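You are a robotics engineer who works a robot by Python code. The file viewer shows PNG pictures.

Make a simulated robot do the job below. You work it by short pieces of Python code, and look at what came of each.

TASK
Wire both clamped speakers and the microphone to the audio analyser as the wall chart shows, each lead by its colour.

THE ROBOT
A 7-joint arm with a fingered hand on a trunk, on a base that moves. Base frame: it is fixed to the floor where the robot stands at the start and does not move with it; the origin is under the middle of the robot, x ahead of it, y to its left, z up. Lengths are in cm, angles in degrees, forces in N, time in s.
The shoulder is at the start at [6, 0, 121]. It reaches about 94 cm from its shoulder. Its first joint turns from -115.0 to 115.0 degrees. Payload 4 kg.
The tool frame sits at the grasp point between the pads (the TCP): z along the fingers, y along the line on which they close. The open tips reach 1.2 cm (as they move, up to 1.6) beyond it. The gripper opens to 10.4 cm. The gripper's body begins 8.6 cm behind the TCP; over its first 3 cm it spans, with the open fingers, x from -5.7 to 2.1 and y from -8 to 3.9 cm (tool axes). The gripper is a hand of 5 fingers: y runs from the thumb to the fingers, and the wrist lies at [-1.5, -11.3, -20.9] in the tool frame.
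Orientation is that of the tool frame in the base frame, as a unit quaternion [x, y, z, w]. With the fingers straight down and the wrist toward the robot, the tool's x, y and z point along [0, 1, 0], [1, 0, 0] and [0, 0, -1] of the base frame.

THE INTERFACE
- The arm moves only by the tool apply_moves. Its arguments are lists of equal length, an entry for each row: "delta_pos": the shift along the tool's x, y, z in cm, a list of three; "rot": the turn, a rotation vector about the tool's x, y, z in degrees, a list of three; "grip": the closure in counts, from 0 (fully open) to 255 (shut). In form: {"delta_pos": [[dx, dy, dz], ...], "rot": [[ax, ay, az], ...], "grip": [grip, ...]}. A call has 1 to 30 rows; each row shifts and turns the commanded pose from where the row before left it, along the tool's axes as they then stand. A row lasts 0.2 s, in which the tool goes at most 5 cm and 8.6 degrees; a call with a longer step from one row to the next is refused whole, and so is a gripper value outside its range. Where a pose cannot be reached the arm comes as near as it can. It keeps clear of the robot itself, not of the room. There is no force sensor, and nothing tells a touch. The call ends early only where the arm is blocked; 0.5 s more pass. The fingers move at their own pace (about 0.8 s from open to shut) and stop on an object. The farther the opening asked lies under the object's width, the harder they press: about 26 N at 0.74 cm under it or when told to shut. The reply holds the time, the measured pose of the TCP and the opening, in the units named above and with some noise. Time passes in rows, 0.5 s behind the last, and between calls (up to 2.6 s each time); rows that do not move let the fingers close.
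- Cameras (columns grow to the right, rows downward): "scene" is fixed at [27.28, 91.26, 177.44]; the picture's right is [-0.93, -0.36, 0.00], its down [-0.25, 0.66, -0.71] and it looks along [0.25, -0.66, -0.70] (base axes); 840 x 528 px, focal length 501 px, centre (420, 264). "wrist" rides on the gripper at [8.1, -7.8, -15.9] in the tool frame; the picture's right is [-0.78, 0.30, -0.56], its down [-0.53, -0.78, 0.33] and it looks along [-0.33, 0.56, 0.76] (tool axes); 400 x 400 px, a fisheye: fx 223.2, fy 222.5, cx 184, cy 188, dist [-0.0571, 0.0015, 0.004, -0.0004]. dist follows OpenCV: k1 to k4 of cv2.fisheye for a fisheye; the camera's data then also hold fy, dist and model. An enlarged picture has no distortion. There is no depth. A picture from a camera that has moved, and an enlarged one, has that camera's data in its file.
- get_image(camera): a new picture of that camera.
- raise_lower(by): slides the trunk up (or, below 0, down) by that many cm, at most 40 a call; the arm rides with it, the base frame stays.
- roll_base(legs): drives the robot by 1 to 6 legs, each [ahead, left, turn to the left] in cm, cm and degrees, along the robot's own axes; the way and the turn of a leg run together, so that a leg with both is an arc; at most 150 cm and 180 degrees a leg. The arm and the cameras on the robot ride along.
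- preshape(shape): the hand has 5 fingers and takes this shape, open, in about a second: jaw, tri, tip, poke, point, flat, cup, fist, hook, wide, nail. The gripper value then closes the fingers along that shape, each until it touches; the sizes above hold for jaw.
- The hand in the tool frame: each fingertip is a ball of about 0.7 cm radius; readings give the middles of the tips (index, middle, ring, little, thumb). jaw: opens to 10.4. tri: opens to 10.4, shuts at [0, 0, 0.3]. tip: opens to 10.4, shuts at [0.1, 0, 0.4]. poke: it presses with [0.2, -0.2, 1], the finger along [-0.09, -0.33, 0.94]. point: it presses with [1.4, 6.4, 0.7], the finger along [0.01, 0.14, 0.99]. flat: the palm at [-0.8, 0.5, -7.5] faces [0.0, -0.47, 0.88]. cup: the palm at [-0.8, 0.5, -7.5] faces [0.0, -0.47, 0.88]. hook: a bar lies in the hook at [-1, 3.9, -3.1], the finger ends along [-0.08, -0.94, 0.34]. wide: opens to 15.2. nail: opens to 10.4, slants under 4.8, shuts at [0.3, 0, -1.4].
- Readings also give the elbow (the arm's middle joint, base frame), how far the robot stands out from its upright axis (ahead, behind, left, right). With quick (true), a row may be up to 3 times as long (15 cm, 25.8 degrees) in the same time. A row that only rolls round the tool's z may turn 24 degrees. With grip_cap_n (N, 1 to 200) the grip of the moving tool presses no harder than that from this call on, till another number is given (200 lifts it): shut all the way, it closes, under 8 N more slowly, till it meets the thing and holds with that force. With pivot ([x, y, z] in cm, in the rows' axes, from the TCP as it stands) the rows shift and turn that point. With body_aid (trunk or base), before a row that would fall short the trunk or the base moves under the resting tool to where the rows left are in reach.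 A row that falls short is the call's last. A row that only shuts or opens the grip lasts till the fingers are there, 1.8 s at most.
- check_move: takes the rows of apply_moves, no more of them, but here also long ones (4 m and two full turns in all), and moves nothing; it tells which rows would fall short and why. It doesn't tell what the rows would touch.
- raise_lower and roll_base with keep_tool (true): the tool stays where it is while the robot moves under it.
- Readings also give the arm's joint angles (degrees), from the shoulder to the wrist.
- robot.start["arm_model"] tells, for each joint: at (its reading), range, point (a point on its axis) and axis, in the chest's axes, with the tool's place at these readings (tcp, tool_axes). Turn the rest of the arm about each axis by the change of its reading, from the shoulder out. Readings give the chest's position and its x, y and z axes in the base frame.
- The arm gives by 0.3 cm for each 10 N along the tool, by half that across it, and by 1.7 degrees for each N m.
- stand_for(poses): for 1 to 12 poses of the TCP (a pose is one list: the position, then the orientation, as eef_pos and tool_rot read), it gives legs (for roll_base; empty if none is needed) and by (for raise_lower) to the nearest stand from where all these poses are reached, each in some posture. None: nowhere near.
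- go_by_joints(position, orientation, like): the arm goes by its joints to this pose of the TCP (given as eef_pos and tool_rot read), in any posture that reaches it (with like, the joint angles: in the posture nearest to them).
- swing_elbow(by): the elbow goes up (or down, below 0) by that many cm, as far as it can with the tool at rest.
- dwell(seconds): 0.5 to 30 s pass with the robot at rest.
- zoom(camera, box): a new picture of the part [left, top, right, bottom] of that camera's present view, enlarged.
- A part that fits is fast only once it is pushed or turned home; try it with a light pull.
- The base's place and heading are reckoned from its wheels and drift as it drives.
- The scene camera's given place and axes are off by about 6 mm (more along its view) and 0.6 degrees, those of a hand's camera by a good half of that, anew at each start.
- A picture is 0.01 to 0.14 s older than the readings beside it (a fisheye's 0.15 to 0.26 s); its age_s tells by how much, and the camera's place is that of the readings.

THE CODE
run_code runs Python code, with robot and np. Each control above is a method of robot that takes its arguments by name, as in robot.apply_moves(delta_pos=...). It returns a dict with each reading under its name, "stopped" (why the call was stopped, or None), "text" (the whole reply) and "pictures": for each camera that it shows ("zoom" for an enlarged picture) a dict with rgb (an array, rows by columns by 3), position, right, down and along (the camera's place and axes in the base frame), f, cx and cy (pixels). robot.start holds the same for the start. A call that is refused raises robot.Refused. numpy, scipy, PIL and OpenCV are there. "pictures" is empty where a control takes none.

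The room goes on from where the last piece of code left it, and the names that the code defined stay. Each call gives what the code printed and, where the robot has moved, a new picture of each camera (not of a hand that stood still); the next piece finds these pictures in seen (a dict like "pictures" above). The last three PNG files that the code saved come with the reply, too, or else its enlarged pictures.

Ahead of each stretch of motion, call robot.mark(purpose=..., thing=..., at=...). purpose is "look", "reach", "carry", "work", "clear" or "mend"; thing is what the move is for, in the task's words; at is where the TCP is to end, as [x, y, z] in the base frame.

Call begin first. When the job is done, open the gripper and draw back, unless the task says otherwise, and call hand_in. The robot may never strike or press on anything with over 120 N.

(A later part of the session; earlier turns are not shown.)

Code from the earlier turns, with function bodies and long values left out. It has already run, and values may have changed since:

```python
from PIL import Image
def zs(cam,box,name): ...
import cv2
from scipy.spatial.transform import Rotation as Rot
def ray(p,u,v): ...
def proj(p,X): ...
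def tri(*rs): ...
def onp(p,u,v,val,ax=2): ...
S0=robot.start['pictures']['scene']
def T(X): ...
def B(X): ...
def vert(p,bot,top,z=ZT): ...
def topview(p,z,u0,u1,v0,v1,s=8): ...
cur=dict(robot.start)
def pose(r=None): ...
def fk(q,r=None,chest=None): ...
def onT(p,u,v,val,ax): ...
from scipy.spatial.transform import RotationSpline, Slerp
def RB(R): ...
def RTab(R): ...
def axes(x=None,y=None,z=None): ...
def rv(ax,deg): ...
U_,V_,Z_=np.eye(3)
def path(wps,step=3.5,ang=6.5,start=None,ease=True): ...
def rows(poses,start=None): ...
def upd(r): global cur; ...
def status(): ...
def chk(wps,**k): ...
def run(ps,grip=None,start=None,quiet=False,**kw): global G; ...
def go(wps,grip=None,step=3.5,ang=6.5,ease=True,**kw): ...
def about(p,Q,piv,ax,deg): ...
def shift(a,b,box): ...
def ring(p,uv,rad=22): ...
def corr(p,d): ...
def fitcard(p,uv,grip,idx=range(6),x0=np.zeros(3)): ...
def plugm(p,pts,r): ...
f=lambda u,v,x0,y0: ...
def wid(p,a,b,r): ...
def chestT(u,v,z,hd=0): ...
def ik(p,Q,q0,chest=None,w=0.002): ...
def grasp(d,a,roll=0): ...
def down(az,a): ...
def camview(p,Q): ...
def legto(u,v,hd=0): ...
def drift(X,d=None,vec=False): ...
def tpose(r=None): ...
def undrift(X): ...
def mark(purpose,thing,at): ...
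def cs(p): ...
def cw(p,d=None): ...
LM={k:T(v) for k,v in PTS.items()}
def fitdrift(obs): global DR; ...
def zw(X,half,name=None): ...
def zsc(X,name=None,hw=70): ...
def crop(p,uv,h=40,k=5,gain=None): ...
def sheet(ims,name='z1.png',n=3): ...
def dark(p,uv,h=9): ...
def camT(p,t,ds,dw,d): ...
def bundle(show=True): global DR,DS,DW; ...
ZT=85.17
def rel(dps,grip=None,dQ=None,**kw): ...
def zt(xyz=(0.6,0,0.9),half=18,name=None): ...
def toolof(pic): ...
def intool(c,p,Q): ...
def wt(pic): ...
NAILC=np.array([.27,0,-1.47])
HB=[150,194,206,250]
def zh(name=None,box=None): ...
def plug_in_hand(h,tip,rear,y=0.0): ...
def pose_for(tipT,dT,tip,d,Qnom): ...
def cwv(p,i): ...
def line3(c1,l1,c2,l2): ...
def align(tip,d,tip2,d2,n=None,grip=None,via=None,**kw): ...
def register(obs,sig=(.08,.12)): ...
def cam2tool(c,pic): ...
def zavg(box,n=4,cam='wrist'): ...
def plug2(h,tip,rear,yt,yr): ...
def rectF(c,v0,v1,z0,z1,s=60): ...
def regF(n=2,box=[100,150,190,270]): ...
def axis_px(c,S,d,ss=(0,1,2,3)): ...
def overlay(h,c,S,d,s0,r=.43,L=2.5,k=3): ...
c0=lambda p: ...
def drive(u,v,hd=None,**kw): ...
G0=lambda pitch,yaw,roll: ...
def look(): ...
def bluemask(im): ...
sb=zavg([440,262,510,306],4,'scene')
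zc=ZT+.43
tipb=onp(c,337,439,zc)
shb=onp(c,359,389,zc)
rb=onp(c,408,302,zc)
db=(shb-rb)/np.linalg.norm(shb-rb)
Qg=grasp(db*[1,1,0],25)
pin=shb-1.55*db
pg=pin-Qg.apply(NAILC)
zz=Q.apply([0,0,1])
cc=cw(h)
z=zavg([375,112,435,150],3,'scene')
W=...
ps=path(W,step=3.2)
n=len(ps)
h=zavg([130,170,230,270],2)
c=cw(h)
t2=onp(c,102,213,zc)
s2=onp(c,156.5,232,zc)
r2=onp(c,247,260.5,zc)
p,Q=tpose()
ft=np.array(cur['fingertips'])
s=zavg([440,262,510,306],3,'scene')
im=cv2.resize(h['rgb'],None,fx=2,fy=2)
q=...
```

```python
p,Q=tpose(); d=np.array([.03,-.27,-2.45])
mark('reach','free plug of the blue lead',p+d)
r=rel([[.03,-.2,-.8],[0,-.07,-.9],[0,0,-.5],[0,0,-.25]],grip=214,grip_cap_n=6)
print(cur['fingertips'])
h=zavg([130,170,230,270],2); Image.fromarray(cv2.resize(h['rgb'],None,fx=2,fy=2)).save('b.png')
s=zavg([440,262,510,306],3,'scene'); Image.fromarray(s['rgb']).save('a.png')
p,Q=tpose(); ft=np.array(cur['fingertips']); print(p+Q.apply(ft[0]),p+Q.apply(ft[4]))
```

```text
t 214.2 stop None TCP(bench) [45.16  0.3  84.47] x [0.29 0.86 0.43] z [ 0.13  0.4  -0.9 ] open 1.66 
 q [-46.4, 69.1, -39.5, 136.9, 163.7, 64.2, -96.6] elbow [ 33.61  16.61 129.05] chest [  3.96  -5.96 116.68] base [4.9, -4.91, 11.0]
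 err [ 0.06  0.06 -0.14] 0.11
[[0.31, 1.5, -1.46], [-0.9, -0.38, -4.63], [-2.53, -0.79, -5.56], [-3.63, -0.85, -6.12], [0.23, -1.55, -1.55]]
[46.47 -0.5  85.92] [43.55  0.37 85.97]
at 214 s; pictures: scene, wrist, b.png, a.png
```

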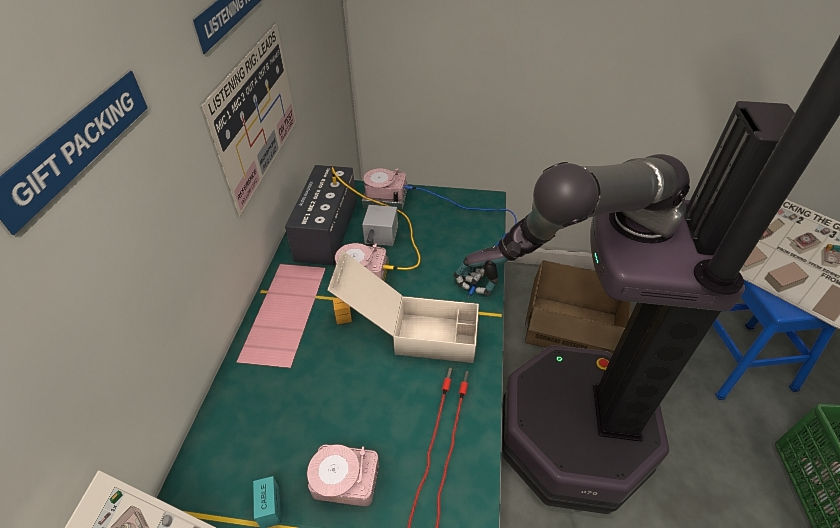

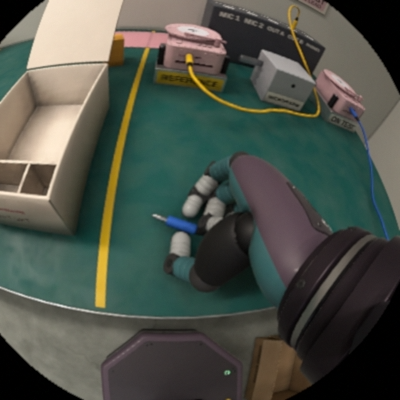

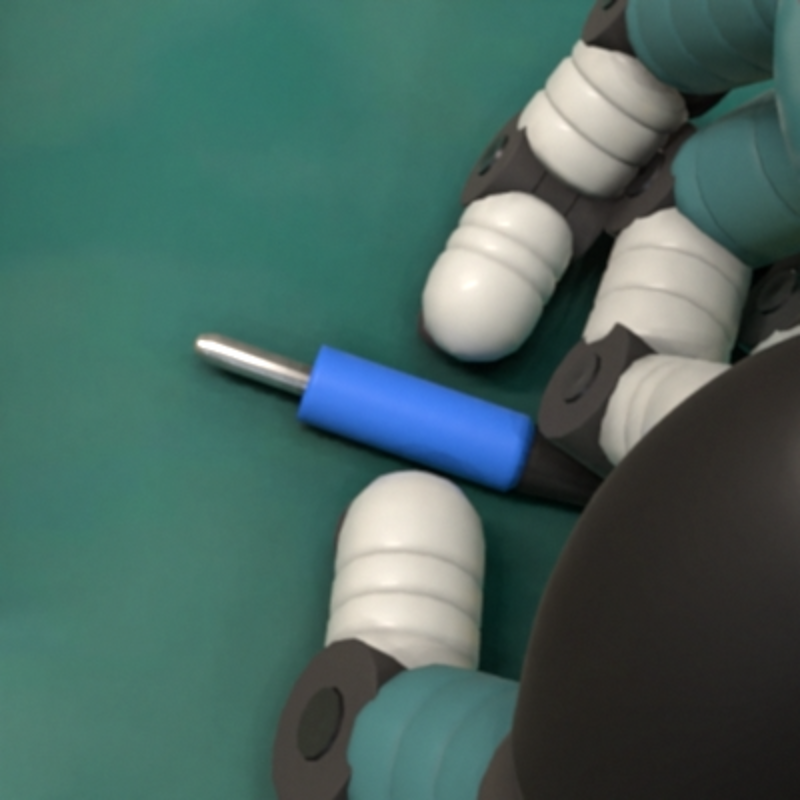

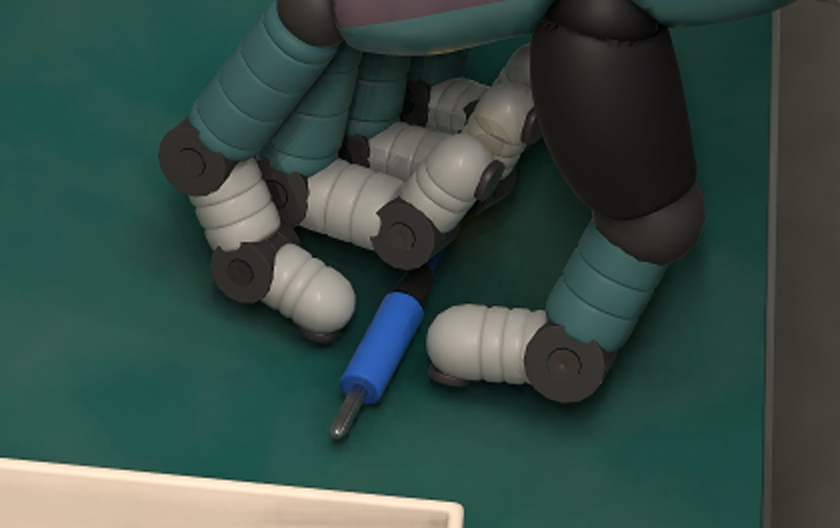

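```python
mark('reach','free plug of the blue lead',p+[0,0,-.12])
r=rel([[0,0,-.13]],grip=214,quiet=True); print(tpose()[0],cur['fingertips'])
r=rel([[0,0,0]],grip=255,grip_cap_n=6,quiet=True); print(tpose()[0],cur['fingertips'],cur['opening'])
h=zavg([130,170,230,270],2); Image.fromarray(cv2.resize(h['rgb'],None,fx=2,fy=2)).save('b.png')
s=zavg([440,262,510,306],3,'scene'); Image.fromarray(s['rgb']).save('a.png')
```

```text
[45.15  0.33 84.43] [[0.31, 1.5, -1.46], [-0.9, -0.38, -4.63], [-2.53, -0.79, -5.56], [-3.63, -0.85, -6.12], [0.23, -1.55, -1.55]]
[45.15  0.34 84.43] [[0.41, 0.86, -1.38], [-0.85, -0.43, -4.85], [-2.48, -0.71, -5.72], [-3.63, -0.84, -6.27], [0.26, -1.22, -1.55]] 0.56
at 216 s; pictures: scene, wrist, b.png, a.png
```

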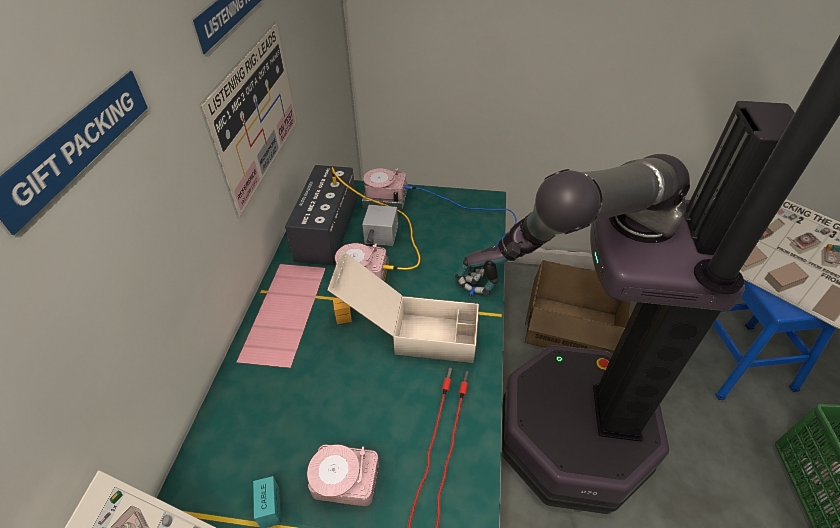

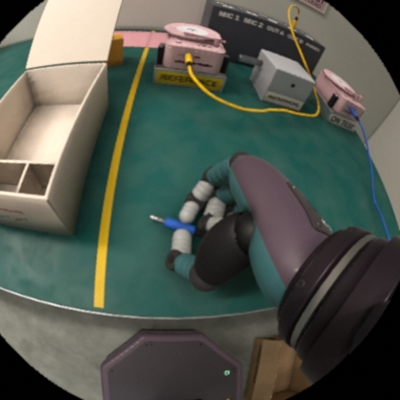

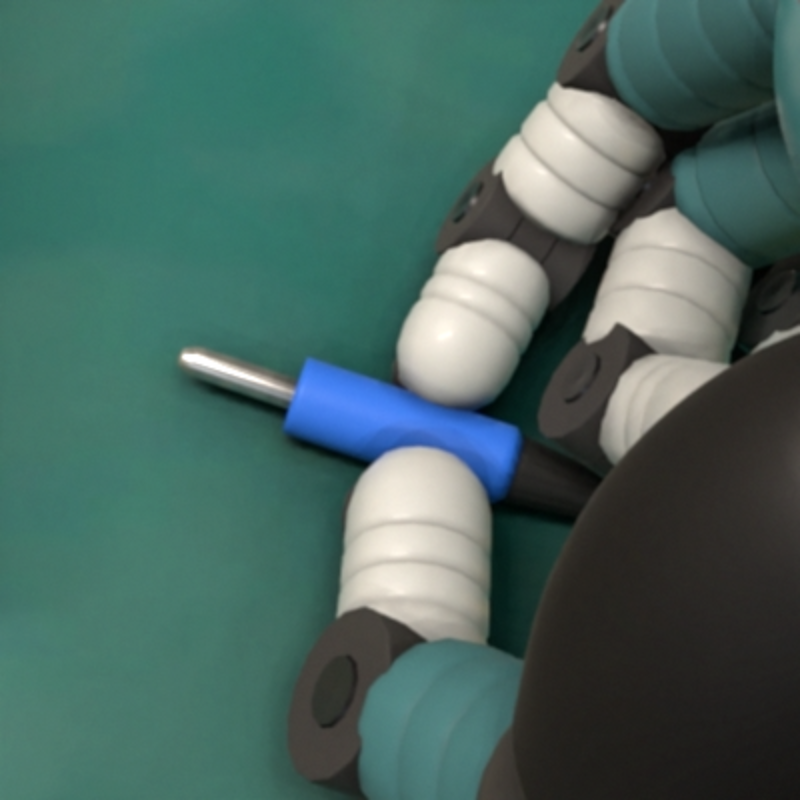

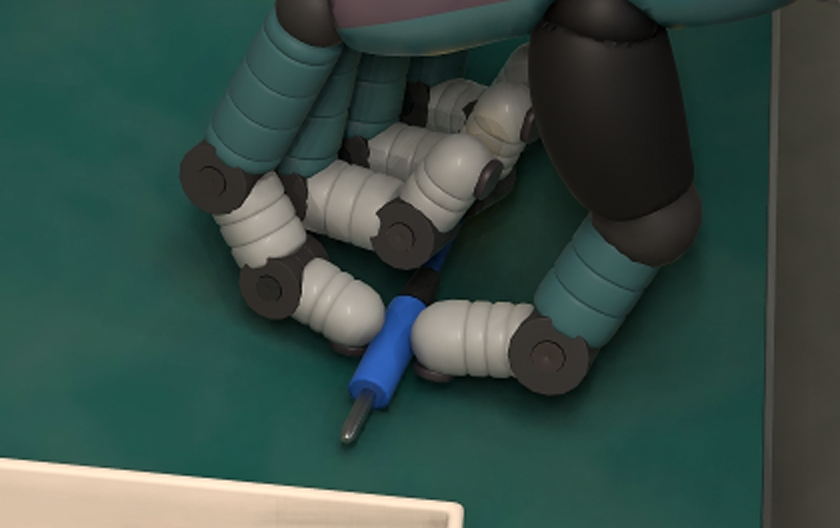

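```python
p,Q=tpose()
mark('carry','blue lead plug to OUT A',p+[0,0,5])
r=rel([[0,0,.4],[0,0,.8],[0,-.1,1.2],[0,-.4,1.6],[0,-.5,1.2]],grip=255,grip_cap_n=9); print(cur['fingertips'])
h=zavg([130,170,230,270],2); Image.fromarray(cv2.resize(h['rgb'],None,fx=2,fy=2)).save('b.png')
s=zavg([440,250,510,294],3,'scene'); Image.fromarray(s['rgb']).save('a.png')
wy=zavg([170,0,370,200],2); sy=zavg([300,150,500,276],2,'scene')
Image.fromarray(cv2.resize(wy['rgb'],None,fx=2,fy=2)).save('c.png')
```

```text
t 217.3 stop None TCP(bench) [45.2  -0.69 89.56] x [0.29 0.86 0.43] z [ 0.13  0.4  -0.9 ] open 0.4 
 q [-48.7, 60.3, -48.5, 141.1, 153.1, 61.4, -93.3] elbow [ 30.51  15.88 134.28] chest [  4.13  -5.9  116.75] base [4.9, -4.91, 11.0]
 err [ 0.05 -0.03 -0.07] 0.0
[[0.41, 0.67, -1.38], [-0.75, -0.34, -5.62], [-2.45, -0.51, -6.28], [-3.61, -0.68, -6.9], [0.33, -1.18, -1.57]]
at 217 s; pictures: scene, wrist, b.png, a.png, c.png
```

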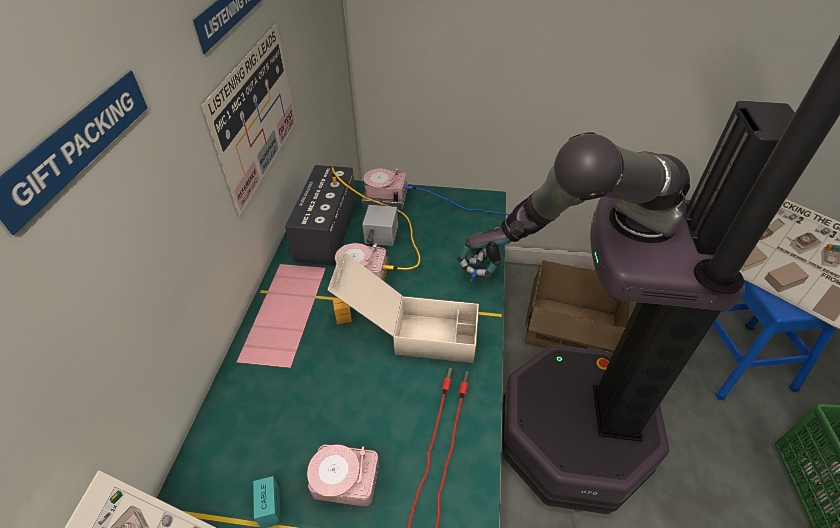

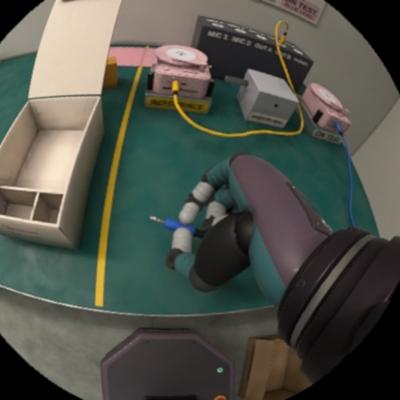

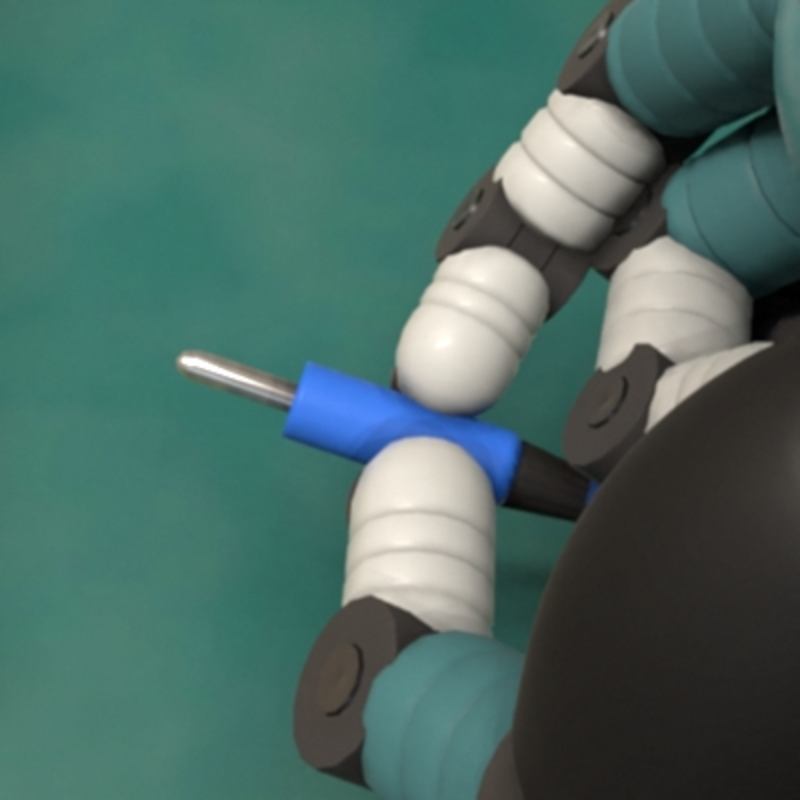

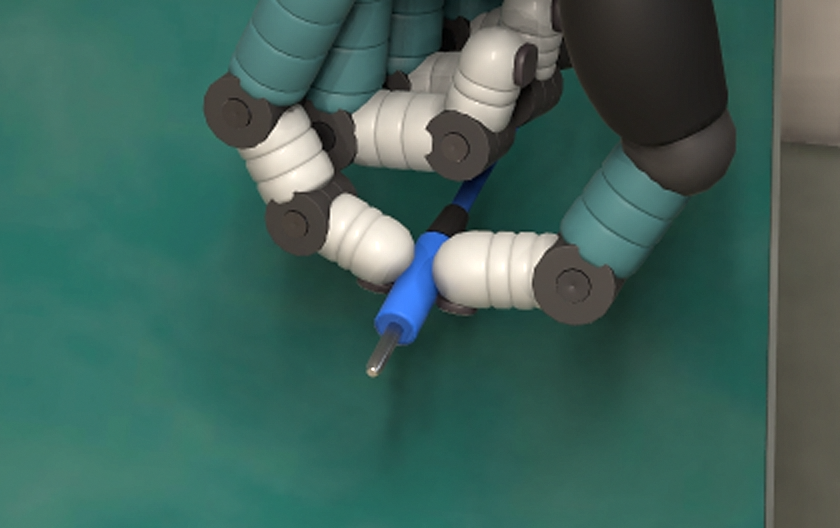

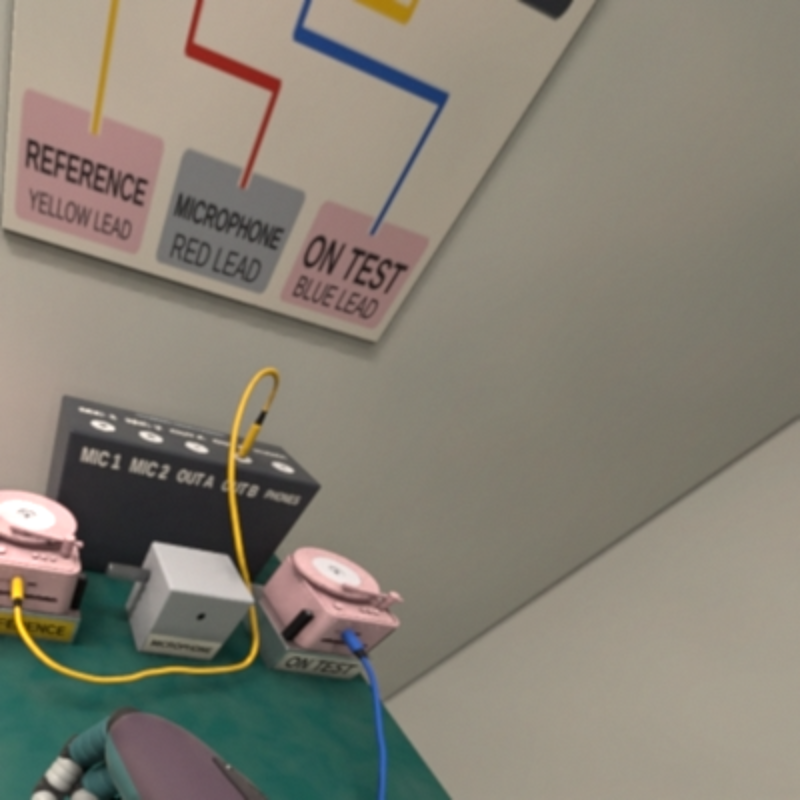

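```python
p,Q=tpose()
tip,d,e=line3(cw(h),[(89,180),(256,237)],cs(s),[(372,374),(433,238)]); print(tip,d,e,'tool',Q.inv().apply(tip-p),Q.inv().apply(d))
print(plug2(h,(89,180),(256,237),-.2,-.25))
def curve(cS,cW,mask,step=14,rng=(70,190)):
    mS=mask(cS['rgb']); mW=cv2.dilate(mask(cW['rgb']).astype(np.uint8),np.ones((2,2)))
    dt=cv2.distanceTransform(mS.astype(np.uint8),cv2.DIST_L2,3); ys,xs=np.nonzero((dt>=1.9)&(dt>=cv2.dilate(dt,np.ones((3,3)))-.01)); pts=[];out=[]
    for x,y in zip(xs,ys):
        if all((x-a)**2+(y-b)**2>step**2 for a,b in pts): pts.append((x,y))
    for x,y in pts:
        o,dd=ray(cS,x,y); t=np.arange(*rng,.05); X=o+np.outer(t,dd); ok=(X[:,2]>85)&(X[:,2]<112); X=X[ok]; q=np.round(proj(cW,X)).astype(int)
        ok=(q>=0).all(1)&(q<400).all(1); X=X[ok];q=q[ok]; hit=mW[q[:,1],q[:,0]]>0
        idx=np.nonzero(hit)[0]
        if len(idx): 
            gs=np.split(idx,np.nonzero(np.diff(idx)>3)[0]+1); out.append(((x,y),[X[g].mean(0).round(1).tolist() for g in gs]))
    return out
ym=lambda im:(im[...,0].astype(int)-im[...,2]>90)&(im[...,1].astype(int)-im[...,2]>60)
for a in sorted(curve(cs(sy),cw(wy),ym,28)): print(a)
Image.fromarray(sy['rgb']).save('a.png')
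```

```text
[45.7   1.91 90.75] [0.19 0.95 0.24] [0.09, 0.09] tool [ 2.88 -0.36  0.04] [ 0.97 -0.13  0.19]
(array([ 2.77, -0.2 ,  0.4 ]), array([0.87, 0.01, 0.5 ]), np.float64(4.034959711158254))
((np.int64(137), np.int64(75)), [[83.9, -21.2, 103.7]])
((np.int64(149), np.int64(101)), [[82.8, -19.5, 103.1]])
((np.int64(168), np.int64(123)), [[81.6, -18.9, 102.0], [82.5, -21.6, 100.0]])
((np.int64(189), np.int64(142)), [[80.3, -18.5, 100.9], [81.0, -20.7, 99.3]])
((np.int64(212), np.int64(159)), [[79.0, -18.5, 99.8]])
((np.int64(235), np.int64(175)), [[72.5, -1.4, 112.0], [77.6, -18.6, 98.7]])
((np.int64(259), np.int64(190)), [[71.2, -1.2, 111.3], [76.5, -19.7, 96.8], [77.2, -22.1, 94.9]])
((np.int64(285), np.int64(203)), [[69.8, -1.0, 110.7], [74.5, -18.2, 97.1], [75.3, -21.2, 94.7], [76.2, -24.6, 91.9]])
((np.int64(313), np.int64(214)), [[68.3, -0.8, 110.3], [73.6, -21.9, 93.4]])
((np.int64(340), np.int64(224)), [[66.9, -0.6, 110.0], [71.2, -19.0, 95.1], [71.8, -21.5, 93.1]])
((np.int64(355), np.int64(489)), [[67.0, -0.4, 90.4], [67.8, -3.6, 87.1]])
((np.int64(367), np.int64(233)), [[70.9, -25.4, 89.4], [71.1, -26.4, 88.6]])
((np.int64(383), np.int64(492)), [[65.3, 0.0, 90.8], [65.8, -2.2, 88.5]])
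((np.int64(412), np.int64(253)), [[68.0, -25.8, 87.6]])
((np.int64(412), np.int64(495)), [[63.7, -0.6, 90.2]])
((np.int64(435), np.int64(269)), [[66.2, -24.8, 87.2]])
((np.int64(454), np.int64(291)), [[64.6, -22.6, 87.3]])
((np.int64(463), np.int64(495)), [[60.4, 1.0, 92.2], [60.5, 0.1, 91.3], [60.8, -1.7, 89.4], [61.2, -3.6, 87.4], [61.2, -3.9, 87.1]])
((np.int64(464), np.int64(318)), [[63.5, -19.7, 87.5]])
((np.int64(468), np.int64(346)), [[62.8, -16.7, 87.8]])
((np.int64(472), np.int64(375)), [[62.1, -13.8, 87.9]])
((np.int64(482), np.int64(402)), [[61.1, -11.4, 87.9]])
((np.int64(490), np.int64(484)), [[58.8, 1.1, 93.4], [59.2, -1.5, 90.7], [59.5, -3.4, 88.8]])
((np.int64(495), np.int64(429)), [[59.2, -3.6, 93.2], [59.9, -8.9, 88.1]])
((np.int64(500), np.int64(457)), [[58.3, 0.6, 95.2], [58.4, 0.0, 94.6], [58.5, -1.0, 93.6], [59.2, -5.8, 88.8]])
at 217 s; pictures: a.png
```

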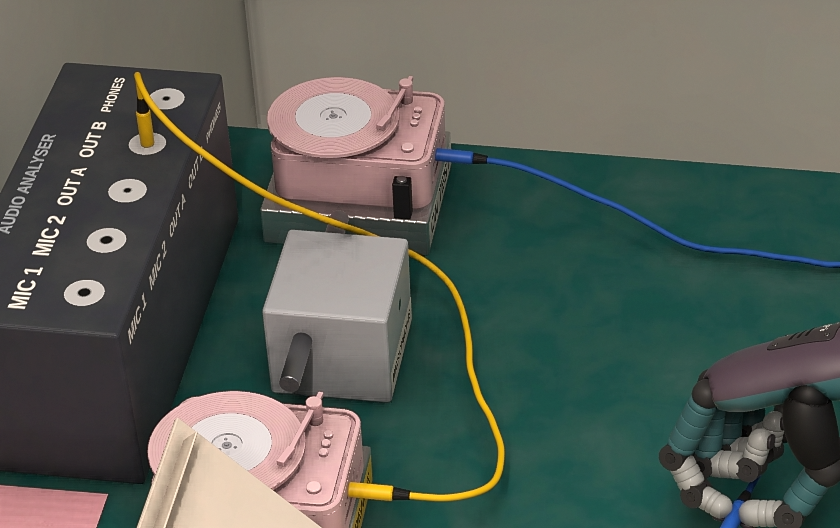

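```python
tipT=np.array([2.78,-.2,.33]); dT=np.array([.9,0,.43]); dT/=np.linalg.norm(dT)
SA=LM['k2'].copy(); print(SA)
ph,Qh=pose_for(tipT,dT,SA+[-.5,3.5,2.6],-Z_,down(-22,25)); print(ph,Qh.as_matrix().round(2))
p,Q=tpose(); sl=Slerp([0,1],Rot.concatenate([Q,Qh]))
W=[(np.array([49,-6,98.]),sl(.22)),(np.array([60,-11,105.5]),sl(.65)),(np.array([73,-12.5,106.5]),sl(.95)),(ph,Qh)]
chk(W)
pf,Qf=pose_for(tipT,dT,SA+[0,0,-1.4],-Z_,down(-22,25))
chk(W+[(pf,Qf)])
q0=cur['joint angles']
for w in path(W)[::2]+[(pf,Qf)]:
    q0,e=ik(w[0],w[1],q0,w=.01); print(w[0].round(1),q0.round(0),round(e,2), (w[0]+w[1].apply([8.1,-7.8,-15.9])).round(1))
```

```text
[ 84.39 -17.53  97.57]
[ 84.8  -14.18 102.82] [[-0.4   0.37  0.84]
 [ 0.16  0.93 -0.34]
 [-0.9  -0.   -0.43]]
24 every row is in reach
fingertips at the last pose, as now bent (base frame): [[85.2, 4.4, 103.1], [81.8, 3.9, 106.0], [81.9, 3.8, 107.8], [81.8, 3.6, 109.0], [84.7, 2.6, 103.2]]
25 every row is in reach
fingertips at the last pose, as now bent (base frame): [[86.4, 1.1, 99.0], [83.0, 0.6, 101.9], [83.1, 0.5, 103.8], [83.0, 0.3, 105.0], [85.9, -0.8, 99.2]]
[45.5 -1.2 90.4] [-49.  58. -49. 142. 152.  61. -97.] 0.0 [ 38.    2.2 108. ]
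[46.9 -3.6 94.3] [ -50.   51.  -57.  142.  144.   58. -106.] 0.01 [ 37.9   1.2 110.8]
[48.9 -5.9 97.9] [ -51.   45.  -64.  141.  138.   55. -115.] 0.01 [ 38.    0.3 112.8]
[ 51.1  -7.5 100.4] [ -52.   43.  -68.  138.  136.   53. -126.] 0.0 [ 38.4  -0.5 113.4]
[ 53.5  -8.9 102.6] [ -51.   41.  -70.  135.  134.   54. -136.] 0.0 [ 39.   -1.7 113.4]
[ 56.3 -10.  104.3] [ -49.   41.  -70.  131.  134.   55. -147.] 0.0 [ 40.2  -3.2 112.9]
[ 59.5 -10.9 105.4] [ -46.   43.  -68.  127.  136.   57. -158.] 0.0 [ 42.   -4.9 111.6]
[ 62.9 -11.5 105.9] [ -42.   46.  -65.  122.  139.   60. -169.] 0.0 [ 44.5  -6.7 109.8]
[ 66.7 -11.8 106.3] [ -42.   58.  -70.  116.  142.   68. -172.] 0.01 [ 47.5  -8.9 108.1]
[ 72.2 -12.4 106.5] [ -39.   70.  -76.  106.  147.   74. -172.] 0.01 [ 52.8 -11.6 106.8]
[ 78.7 -13.3 105.3] [ -33.   76.  -75.   92.  149.   70. -172.] 0.01 [ 59.2 -13.5 105.1]
[ 83.9 -14.  103.2] [ -27.   80.  -72.   79.  151.   65. -172.] 0.0 [ 64.4 -14.6 102.8]
[ 85.3 -17.7  98.8] [ -21.   87.  -73.   72.  156.   66. -172.] 0.01 [ 65.8 -18.2  98.4]
at 217 s; pictures: scene, wrist
```

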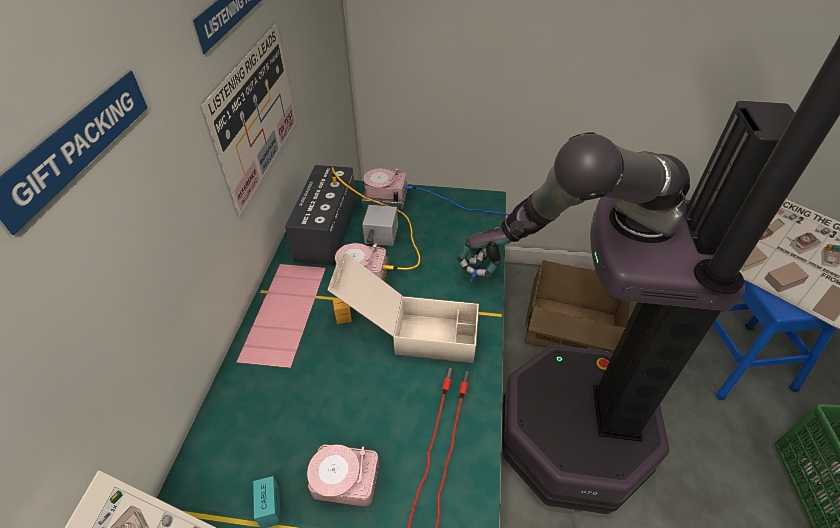

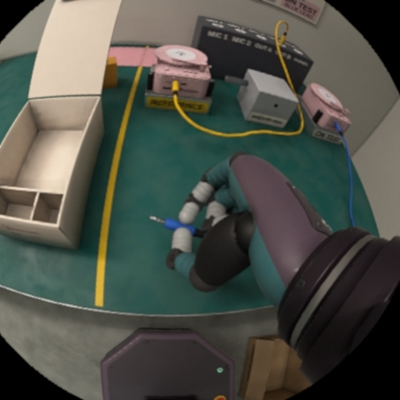

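```python
mark('carry','blue lead plug to OUT A',ph)
r=go(W,255,grip_cap_n=12); print(cur['fingertips'])
h=zavg(HB,3); w=zavg([100,150,220,270],3); s=zavg([300,130,440,218],3,'scene')
Image.fromarray(s['rgb']).save('a.png'); Image.fromarray(cv2.resize(w['rgb'],None,fx=2,fy=2)).save('b.png')
```

```text
t 222.6 stop None TCP(bench) [ 84.78 -14.12 102.71] x [-0.4   0.16 -0.9 ] z [ 0.84 -0.34 -0.43] open 0.29 
 q [-25.5, 85.8, -78.5, 75.7, 155.5, 65.6, -166.2] elbow [ 41.98   7.9  119.27] chest [  4.16  -5.93 116.7 ] base [4.9, -4.91, 11.0]
 err [-0.02  0.06 -0.11] 0.15
[[0.31, 0.6, -1.38], [-0.8, -0.23, -5.95], [-2.5, -0.42, -6.5], [-3.71, -0.65, -7.13], [0.28, -1.19, -1.49]]
at 223 s; pictures: scene, wrist, a.png, b.png
```

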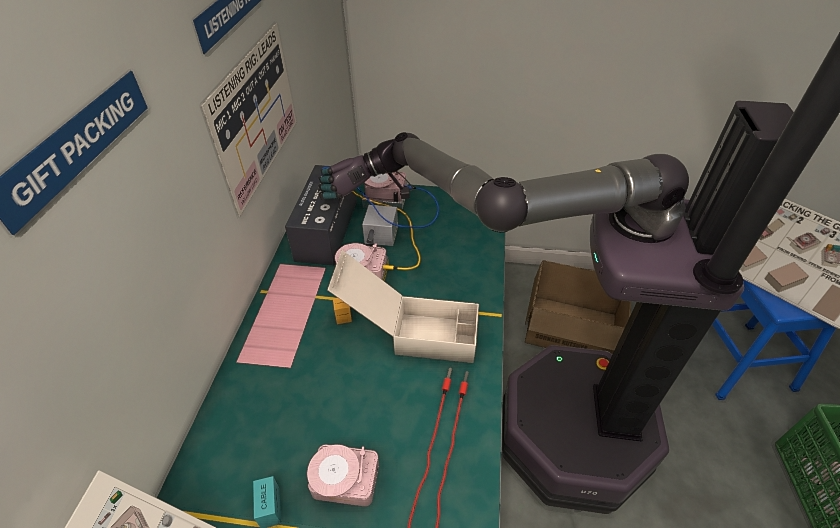

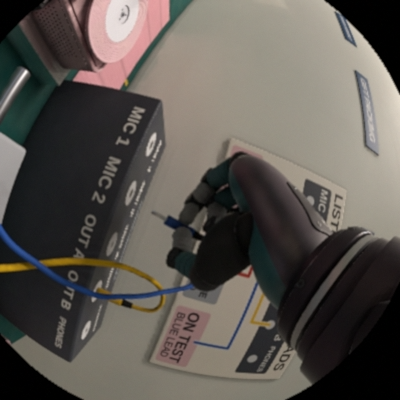

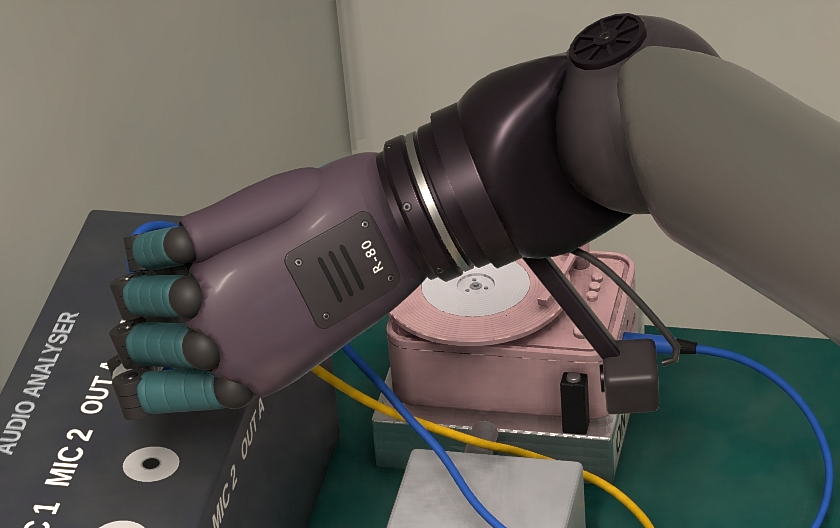

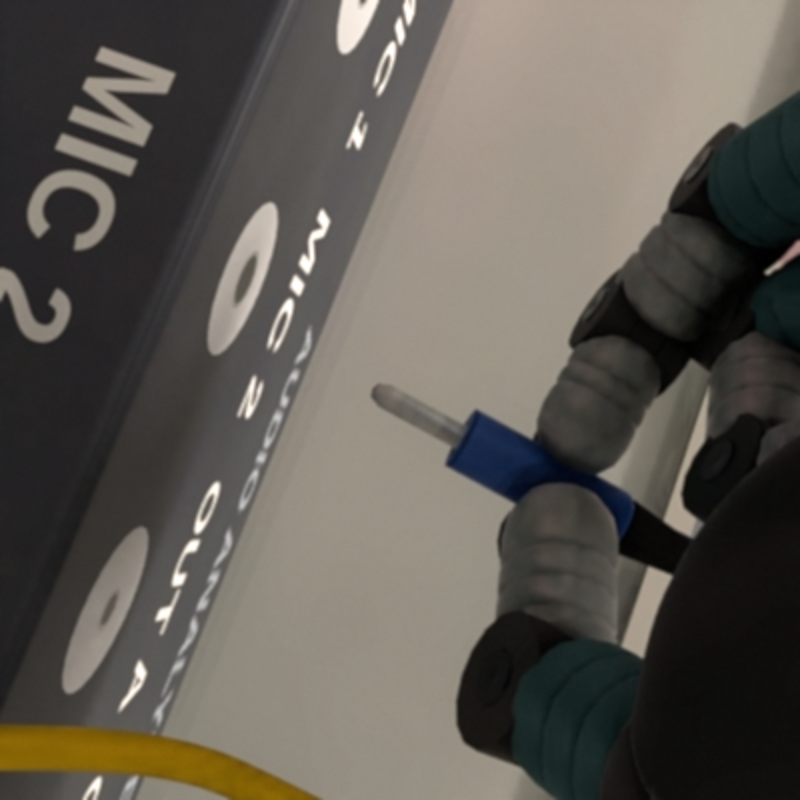

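```python
for n,uv in (('k1',(121.5,139.5)),('k2',(53.5,305))): print(n,proj(cw(w),LM[n]),uv)
sheet([crop(w,(121,139),45,6),crop(w,(53,305),45,6)],'a.png',2)
Image.fromarray(crop(h,(170,200),170,2)).save('b.png')
s2=zavg([308,178,348,203],4,'scene'); Image.fromarray(s2['rgb']).save('c.png')
```

```text
k1 [123.3  137.55] (121.5, 139.5)
k2 [ 55.33 301.56] (53.5, 305)
at 223 s; pictures: a.png, b.png, c.png
```

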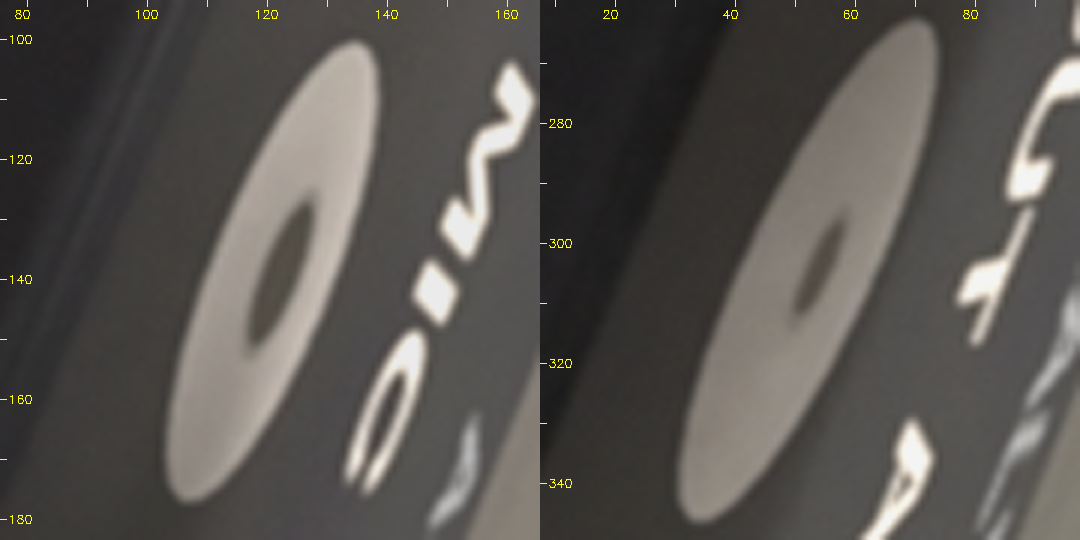

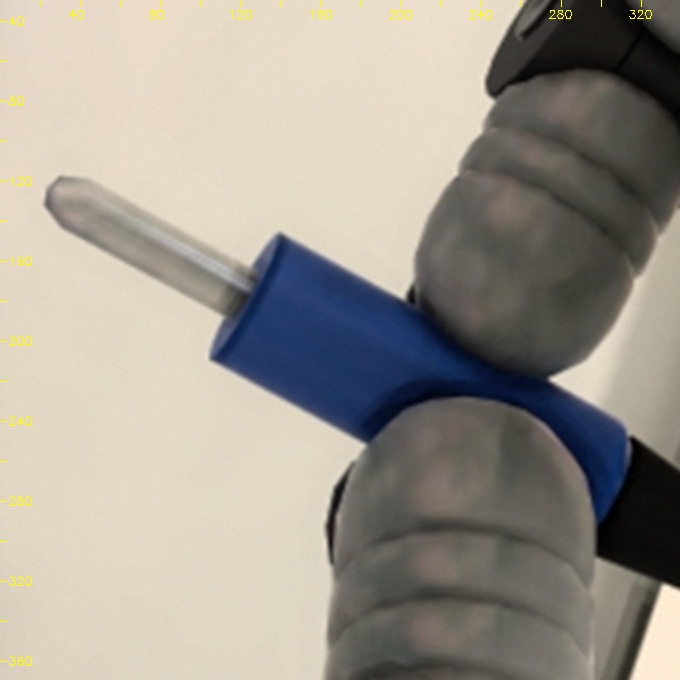

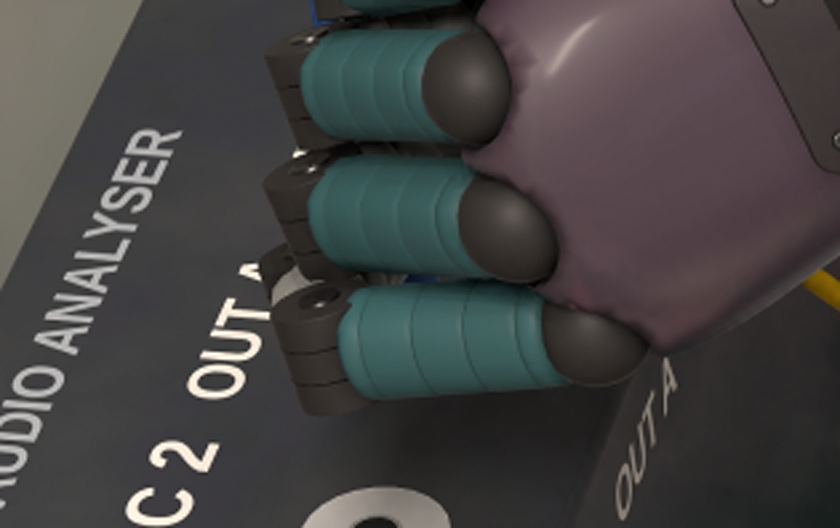

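```python
from scipy.ndimage import map_coordinates, gaussian_filter
def edge_pts(img,a,b,n=14,hw=7,sign=0):
    """subpixel edge along the segment a-b"""
    a=np.array(a,float);b=np.array(b,float); t=(b-a)/np.linalg.norm(b-a); nn=np.array([-t[1],t[0]]); out=[]
    for f in np.linspace(0,1,n):
        c=a+f*(b-a); ss=np.arange(-hw,hw+.01,.25)
        pr=np.mean([map_coordinates(img,(c+k*t+np.outer(ss,nn)).T[::-1],order=1) for k in(-1,0,1)],0)
        g=np.abs(np.gradient(gaussian_filter(pr,2))); i=g.argmax(); m=(np.abs(np.arange(len(g))-i)<=10); wv=np.clip(g-g.max()*.4,0,None)*m
        out.append(c+nn*(wv@ss)/wv.sum())
    return np.array(out)
def raydist(c,uv,S,d):
    o,r=ray(c,*uv); n=np.cross(r,d); return abs((S-o)@n)/np.linalg.norm(n)
h=zavg(HB,8); g=h['rgb'].astype(float); gr=g[...,0]
E1=edge_pts(gr,(146,150),(200,178)); E2=edge_pts(gr,(110,211),(176,246)); E3=edge_pts(gr,(48,121),(118,160)); E4=edge_pts(gr,(40,144),(108,183))
ct=wt(h)
def axisplane(c,Ea,Eb):
    ns=[]
    for E in(Ea,Eb):
        R=np.array([ray(c,*e)[1] for e in E]); n=np.linalg.svd(R)[2][-1]; ns.append(n)
    if ns[0]@ns[1]<0: ns[1]*=-1
    return ns
for nm,(Ea,Eb) in (('body',(E1,E2)),('pin',(E3,E4))):
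    ns=axisplane(ct,Ea,Eb); n=(ns[0]+ns[1]); n/=np.linalg.norm(n)
    Rm=np.array([ray(ct,*e)[1] for e in Ea]); Rn=np.array([ray(ct,*e)[1] for e in Eb])
    print(nm,n,np.mean(Rm@n)-np.mean(Rn@n))
print(plug2(h,(25,124),(309,272),-.35,-.25),plug2(h,(25,124),(309,272),-.2,-.3))
im=crop(h,(122,177),50,8,gain=3.5); Image.fromarray(im).save('a.png')
c=register([(w,'k1',(122.3,139.2),.5),(w,'k2',(54,304),.5)])
wy=zavg([80,270,160,350],4); Image.fromarray(cv2.resize(wy['rgb'],None,fx=2,fy=2)).save('b.png')
```

```text
body [ 0.04  0.91 -0.42] 0.04679746186575555
pin [-0.03 -0.91  0.42] -0.017903387380140634
(array([ 3.3 , -0.35, -1.11]), array([ 1.  , -0.02,  0.08]), np.float64(4.115378796408541)) (array([ 3.2, -0.2, -0.8]), array([0.98, 0.02, 0.18]), np.float64(4.012396602064092))
reg [ 0.01 -0.04  0.04  0.04  0.02  0.01] res [-0.1  0.2  0.1 -0.3]
at 223 s; pictures: a.png, b.png
```

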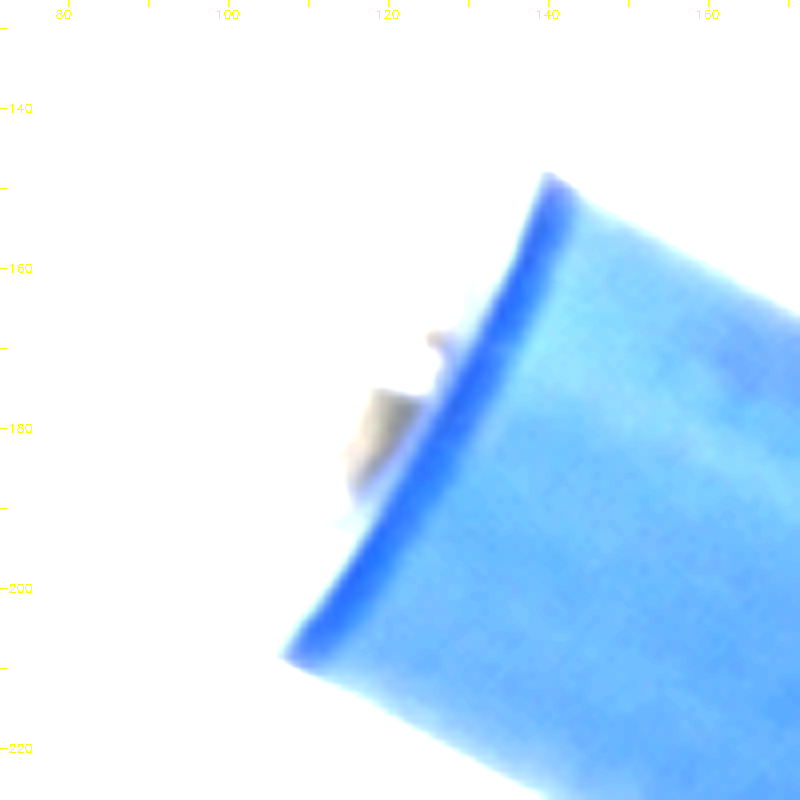

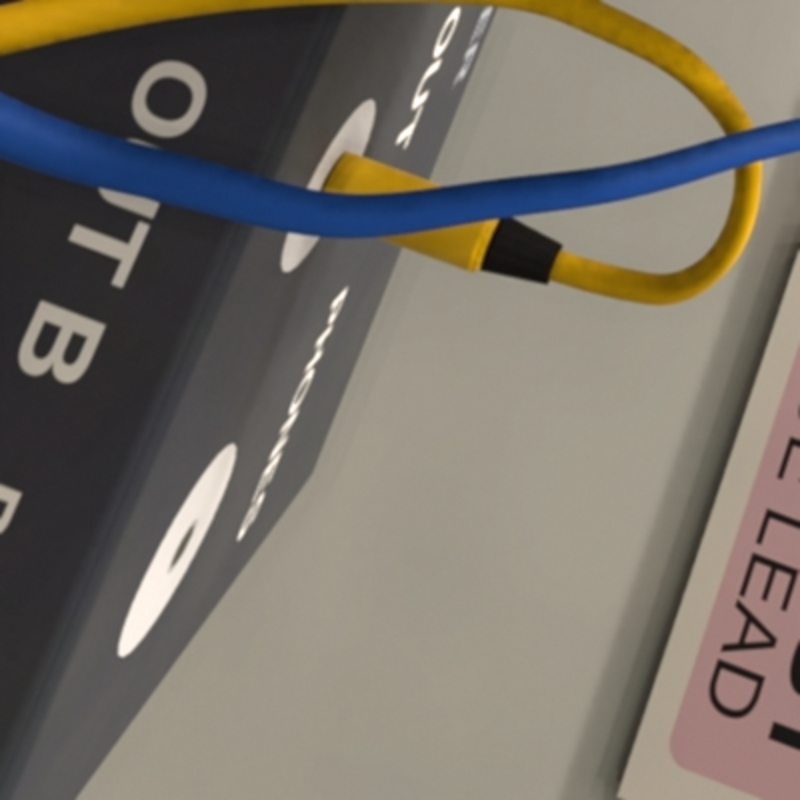

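```python
im=cv2.resize(h['rgb'],None,fx=2,fy=2,interpolation=cv2.INTER_CUBIC); ft=np.array(cur['fingertips'])
for X in (ft[0],ft[4]):
    q=proj(ct,X); rr=.7*ct['f']/np.linalg.norm(X-ct['position']); cv2.circle(im,(int(q[0]*2+.5),int(q[1]*2+.5)),int(rr*2),(255,0,255),1); cv2.circle(im,(int(q[0]*2),int(q[1]*2)),2,(255,0,255),-1)
Image.fromarray(im).save('a.png'); print(ct['position'],ct['f'])
Image.fromarray(crop(h,(122,177),50,8,gain=1.6)).save('b.png')
```

```text
[  8.22  -7.79 -16.61] 1492.2
at 223 s; pictures: a.png, b.png
```

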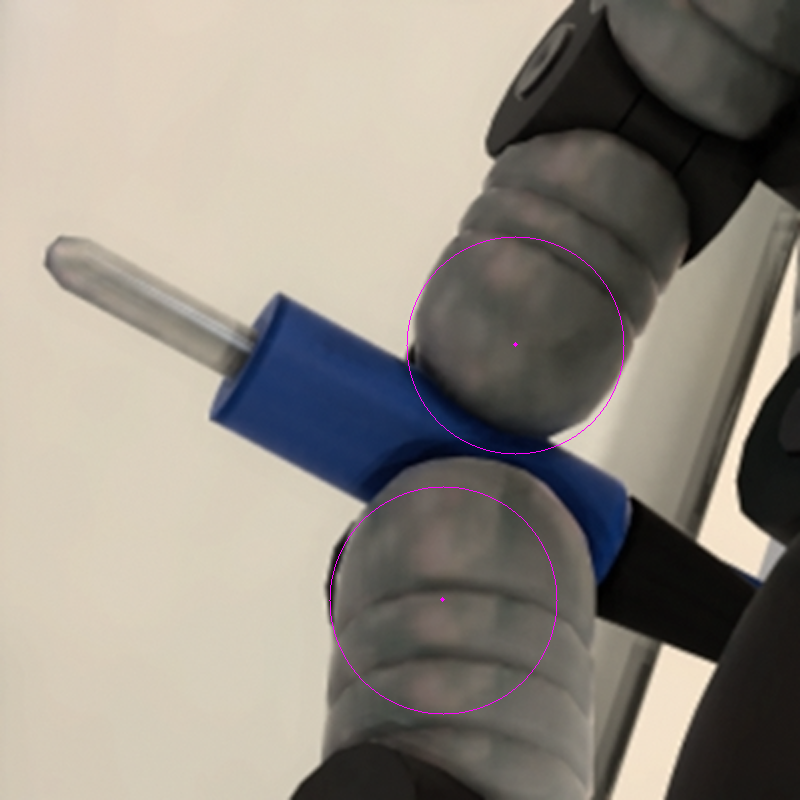

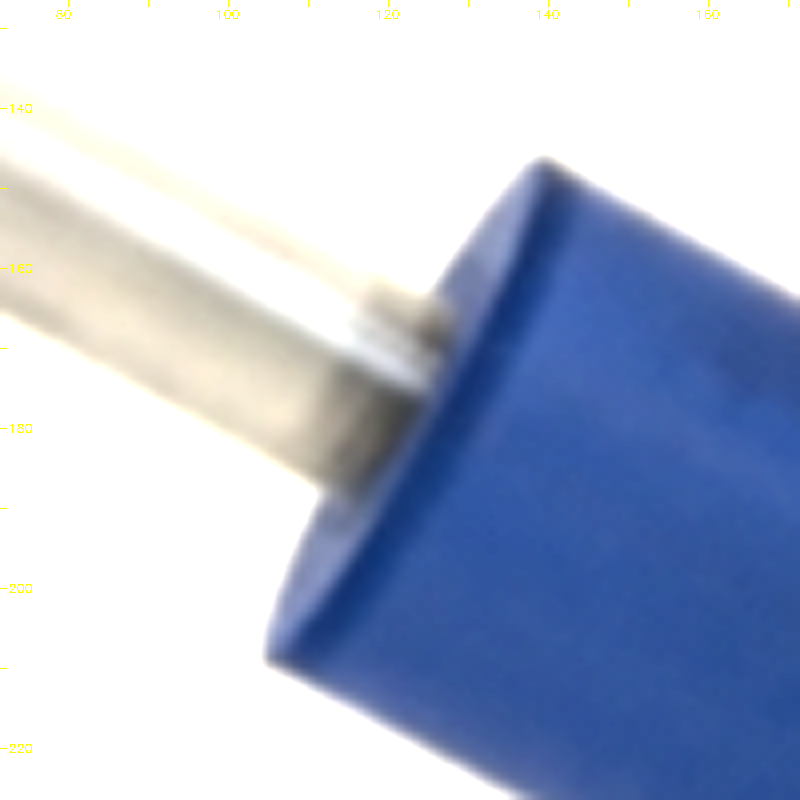

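```python
tipT=np.array([3.06,.01,-.37]); dT=np.array([.974,.06,.22]); dT/=np.linalg.norm(dT)
pr,Qr=cam2tool(c(w),w); p,Q=tpose(); print(pr-p,np.degrees((Qr*Q.inv()).as_rotvec()))
tip=pr+Qr.apply(tipT); d=Qr.apply(dT); print(tip,d)
def wp(tipw,f):
    ax=np.cross(d,-Z_); sn=np.linalg.norm(ax); R=Rot.from_rotvec(ax/sn*np.arctan2(sn,-d[2])*f)
    return (np.array(tipw)+R.apply(p-tip),R*Q)
W=[wp([84.1,-15,98.9],.6),wp(SA+[0,0,.8],1)]
print(W[-1][0],W[-1][1].as_matrix().round(2),W[-1][0]+W[-1][1].apply([8.1,-7.8,-15.9]))
mark('carry','blue lead plug to OUT A',W[-1][0])
r=go(W,255,step=1.,ang=3,grip_cap_n=14); print(cur['fingertips'])
h=zavg(HB,4); w=zavg([100,150,220,270],3); s=zavg([308,166,358,197],4,'scene')
Image.fromarray(s['rgb']).save('a.png'); Image.fromarray(cv2.resize(w['rgb'],None,fx=2,fy=2)).save('b.png');Image.fromarray(crop(h,(170,200),170,2)).save('c.png')
```

```text
[-0.01  0.03 -0.02] [ 0.13 -0.24  0.27]
[ 83.25 -13.46 100.09] [-0.18  0.14 -0.97]
[ 85.41 -17.8  101.29] [[-0.23  0.38  0.9 ]
 [ 0.03  0.92 -0.38]
 [-0.97 -0.06 -0.22]] [ 66.34 -18.65  97.43]
t 224.0 stop None TCP(bench) [ 85.33 -15.47 102.02] x [-0.32  0.09 -0.94] z [ 0.87 -0.37 -0.33] open 0.3 
 q [-25.1, 89.9, -80.2, 75.5, 163.4, 65.1, -172.7] elbow [ 41.9    7.54 116.55] chest [  4.21  -5.9  116.59] base [4.9, -4.91, 11.0]
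 err [-0.08  2.32  0.73] 6.66
[[0.48, 0.66, -1.44], [-0.8, -0.23, -5.95], [-2.5, -0.42, -6.5], [-3.62, -0.55, -7.0], [0.28, -1.19, -1.49]]
at 224 s; pictures: scene, wrist, a.png, b.png, c.png
```

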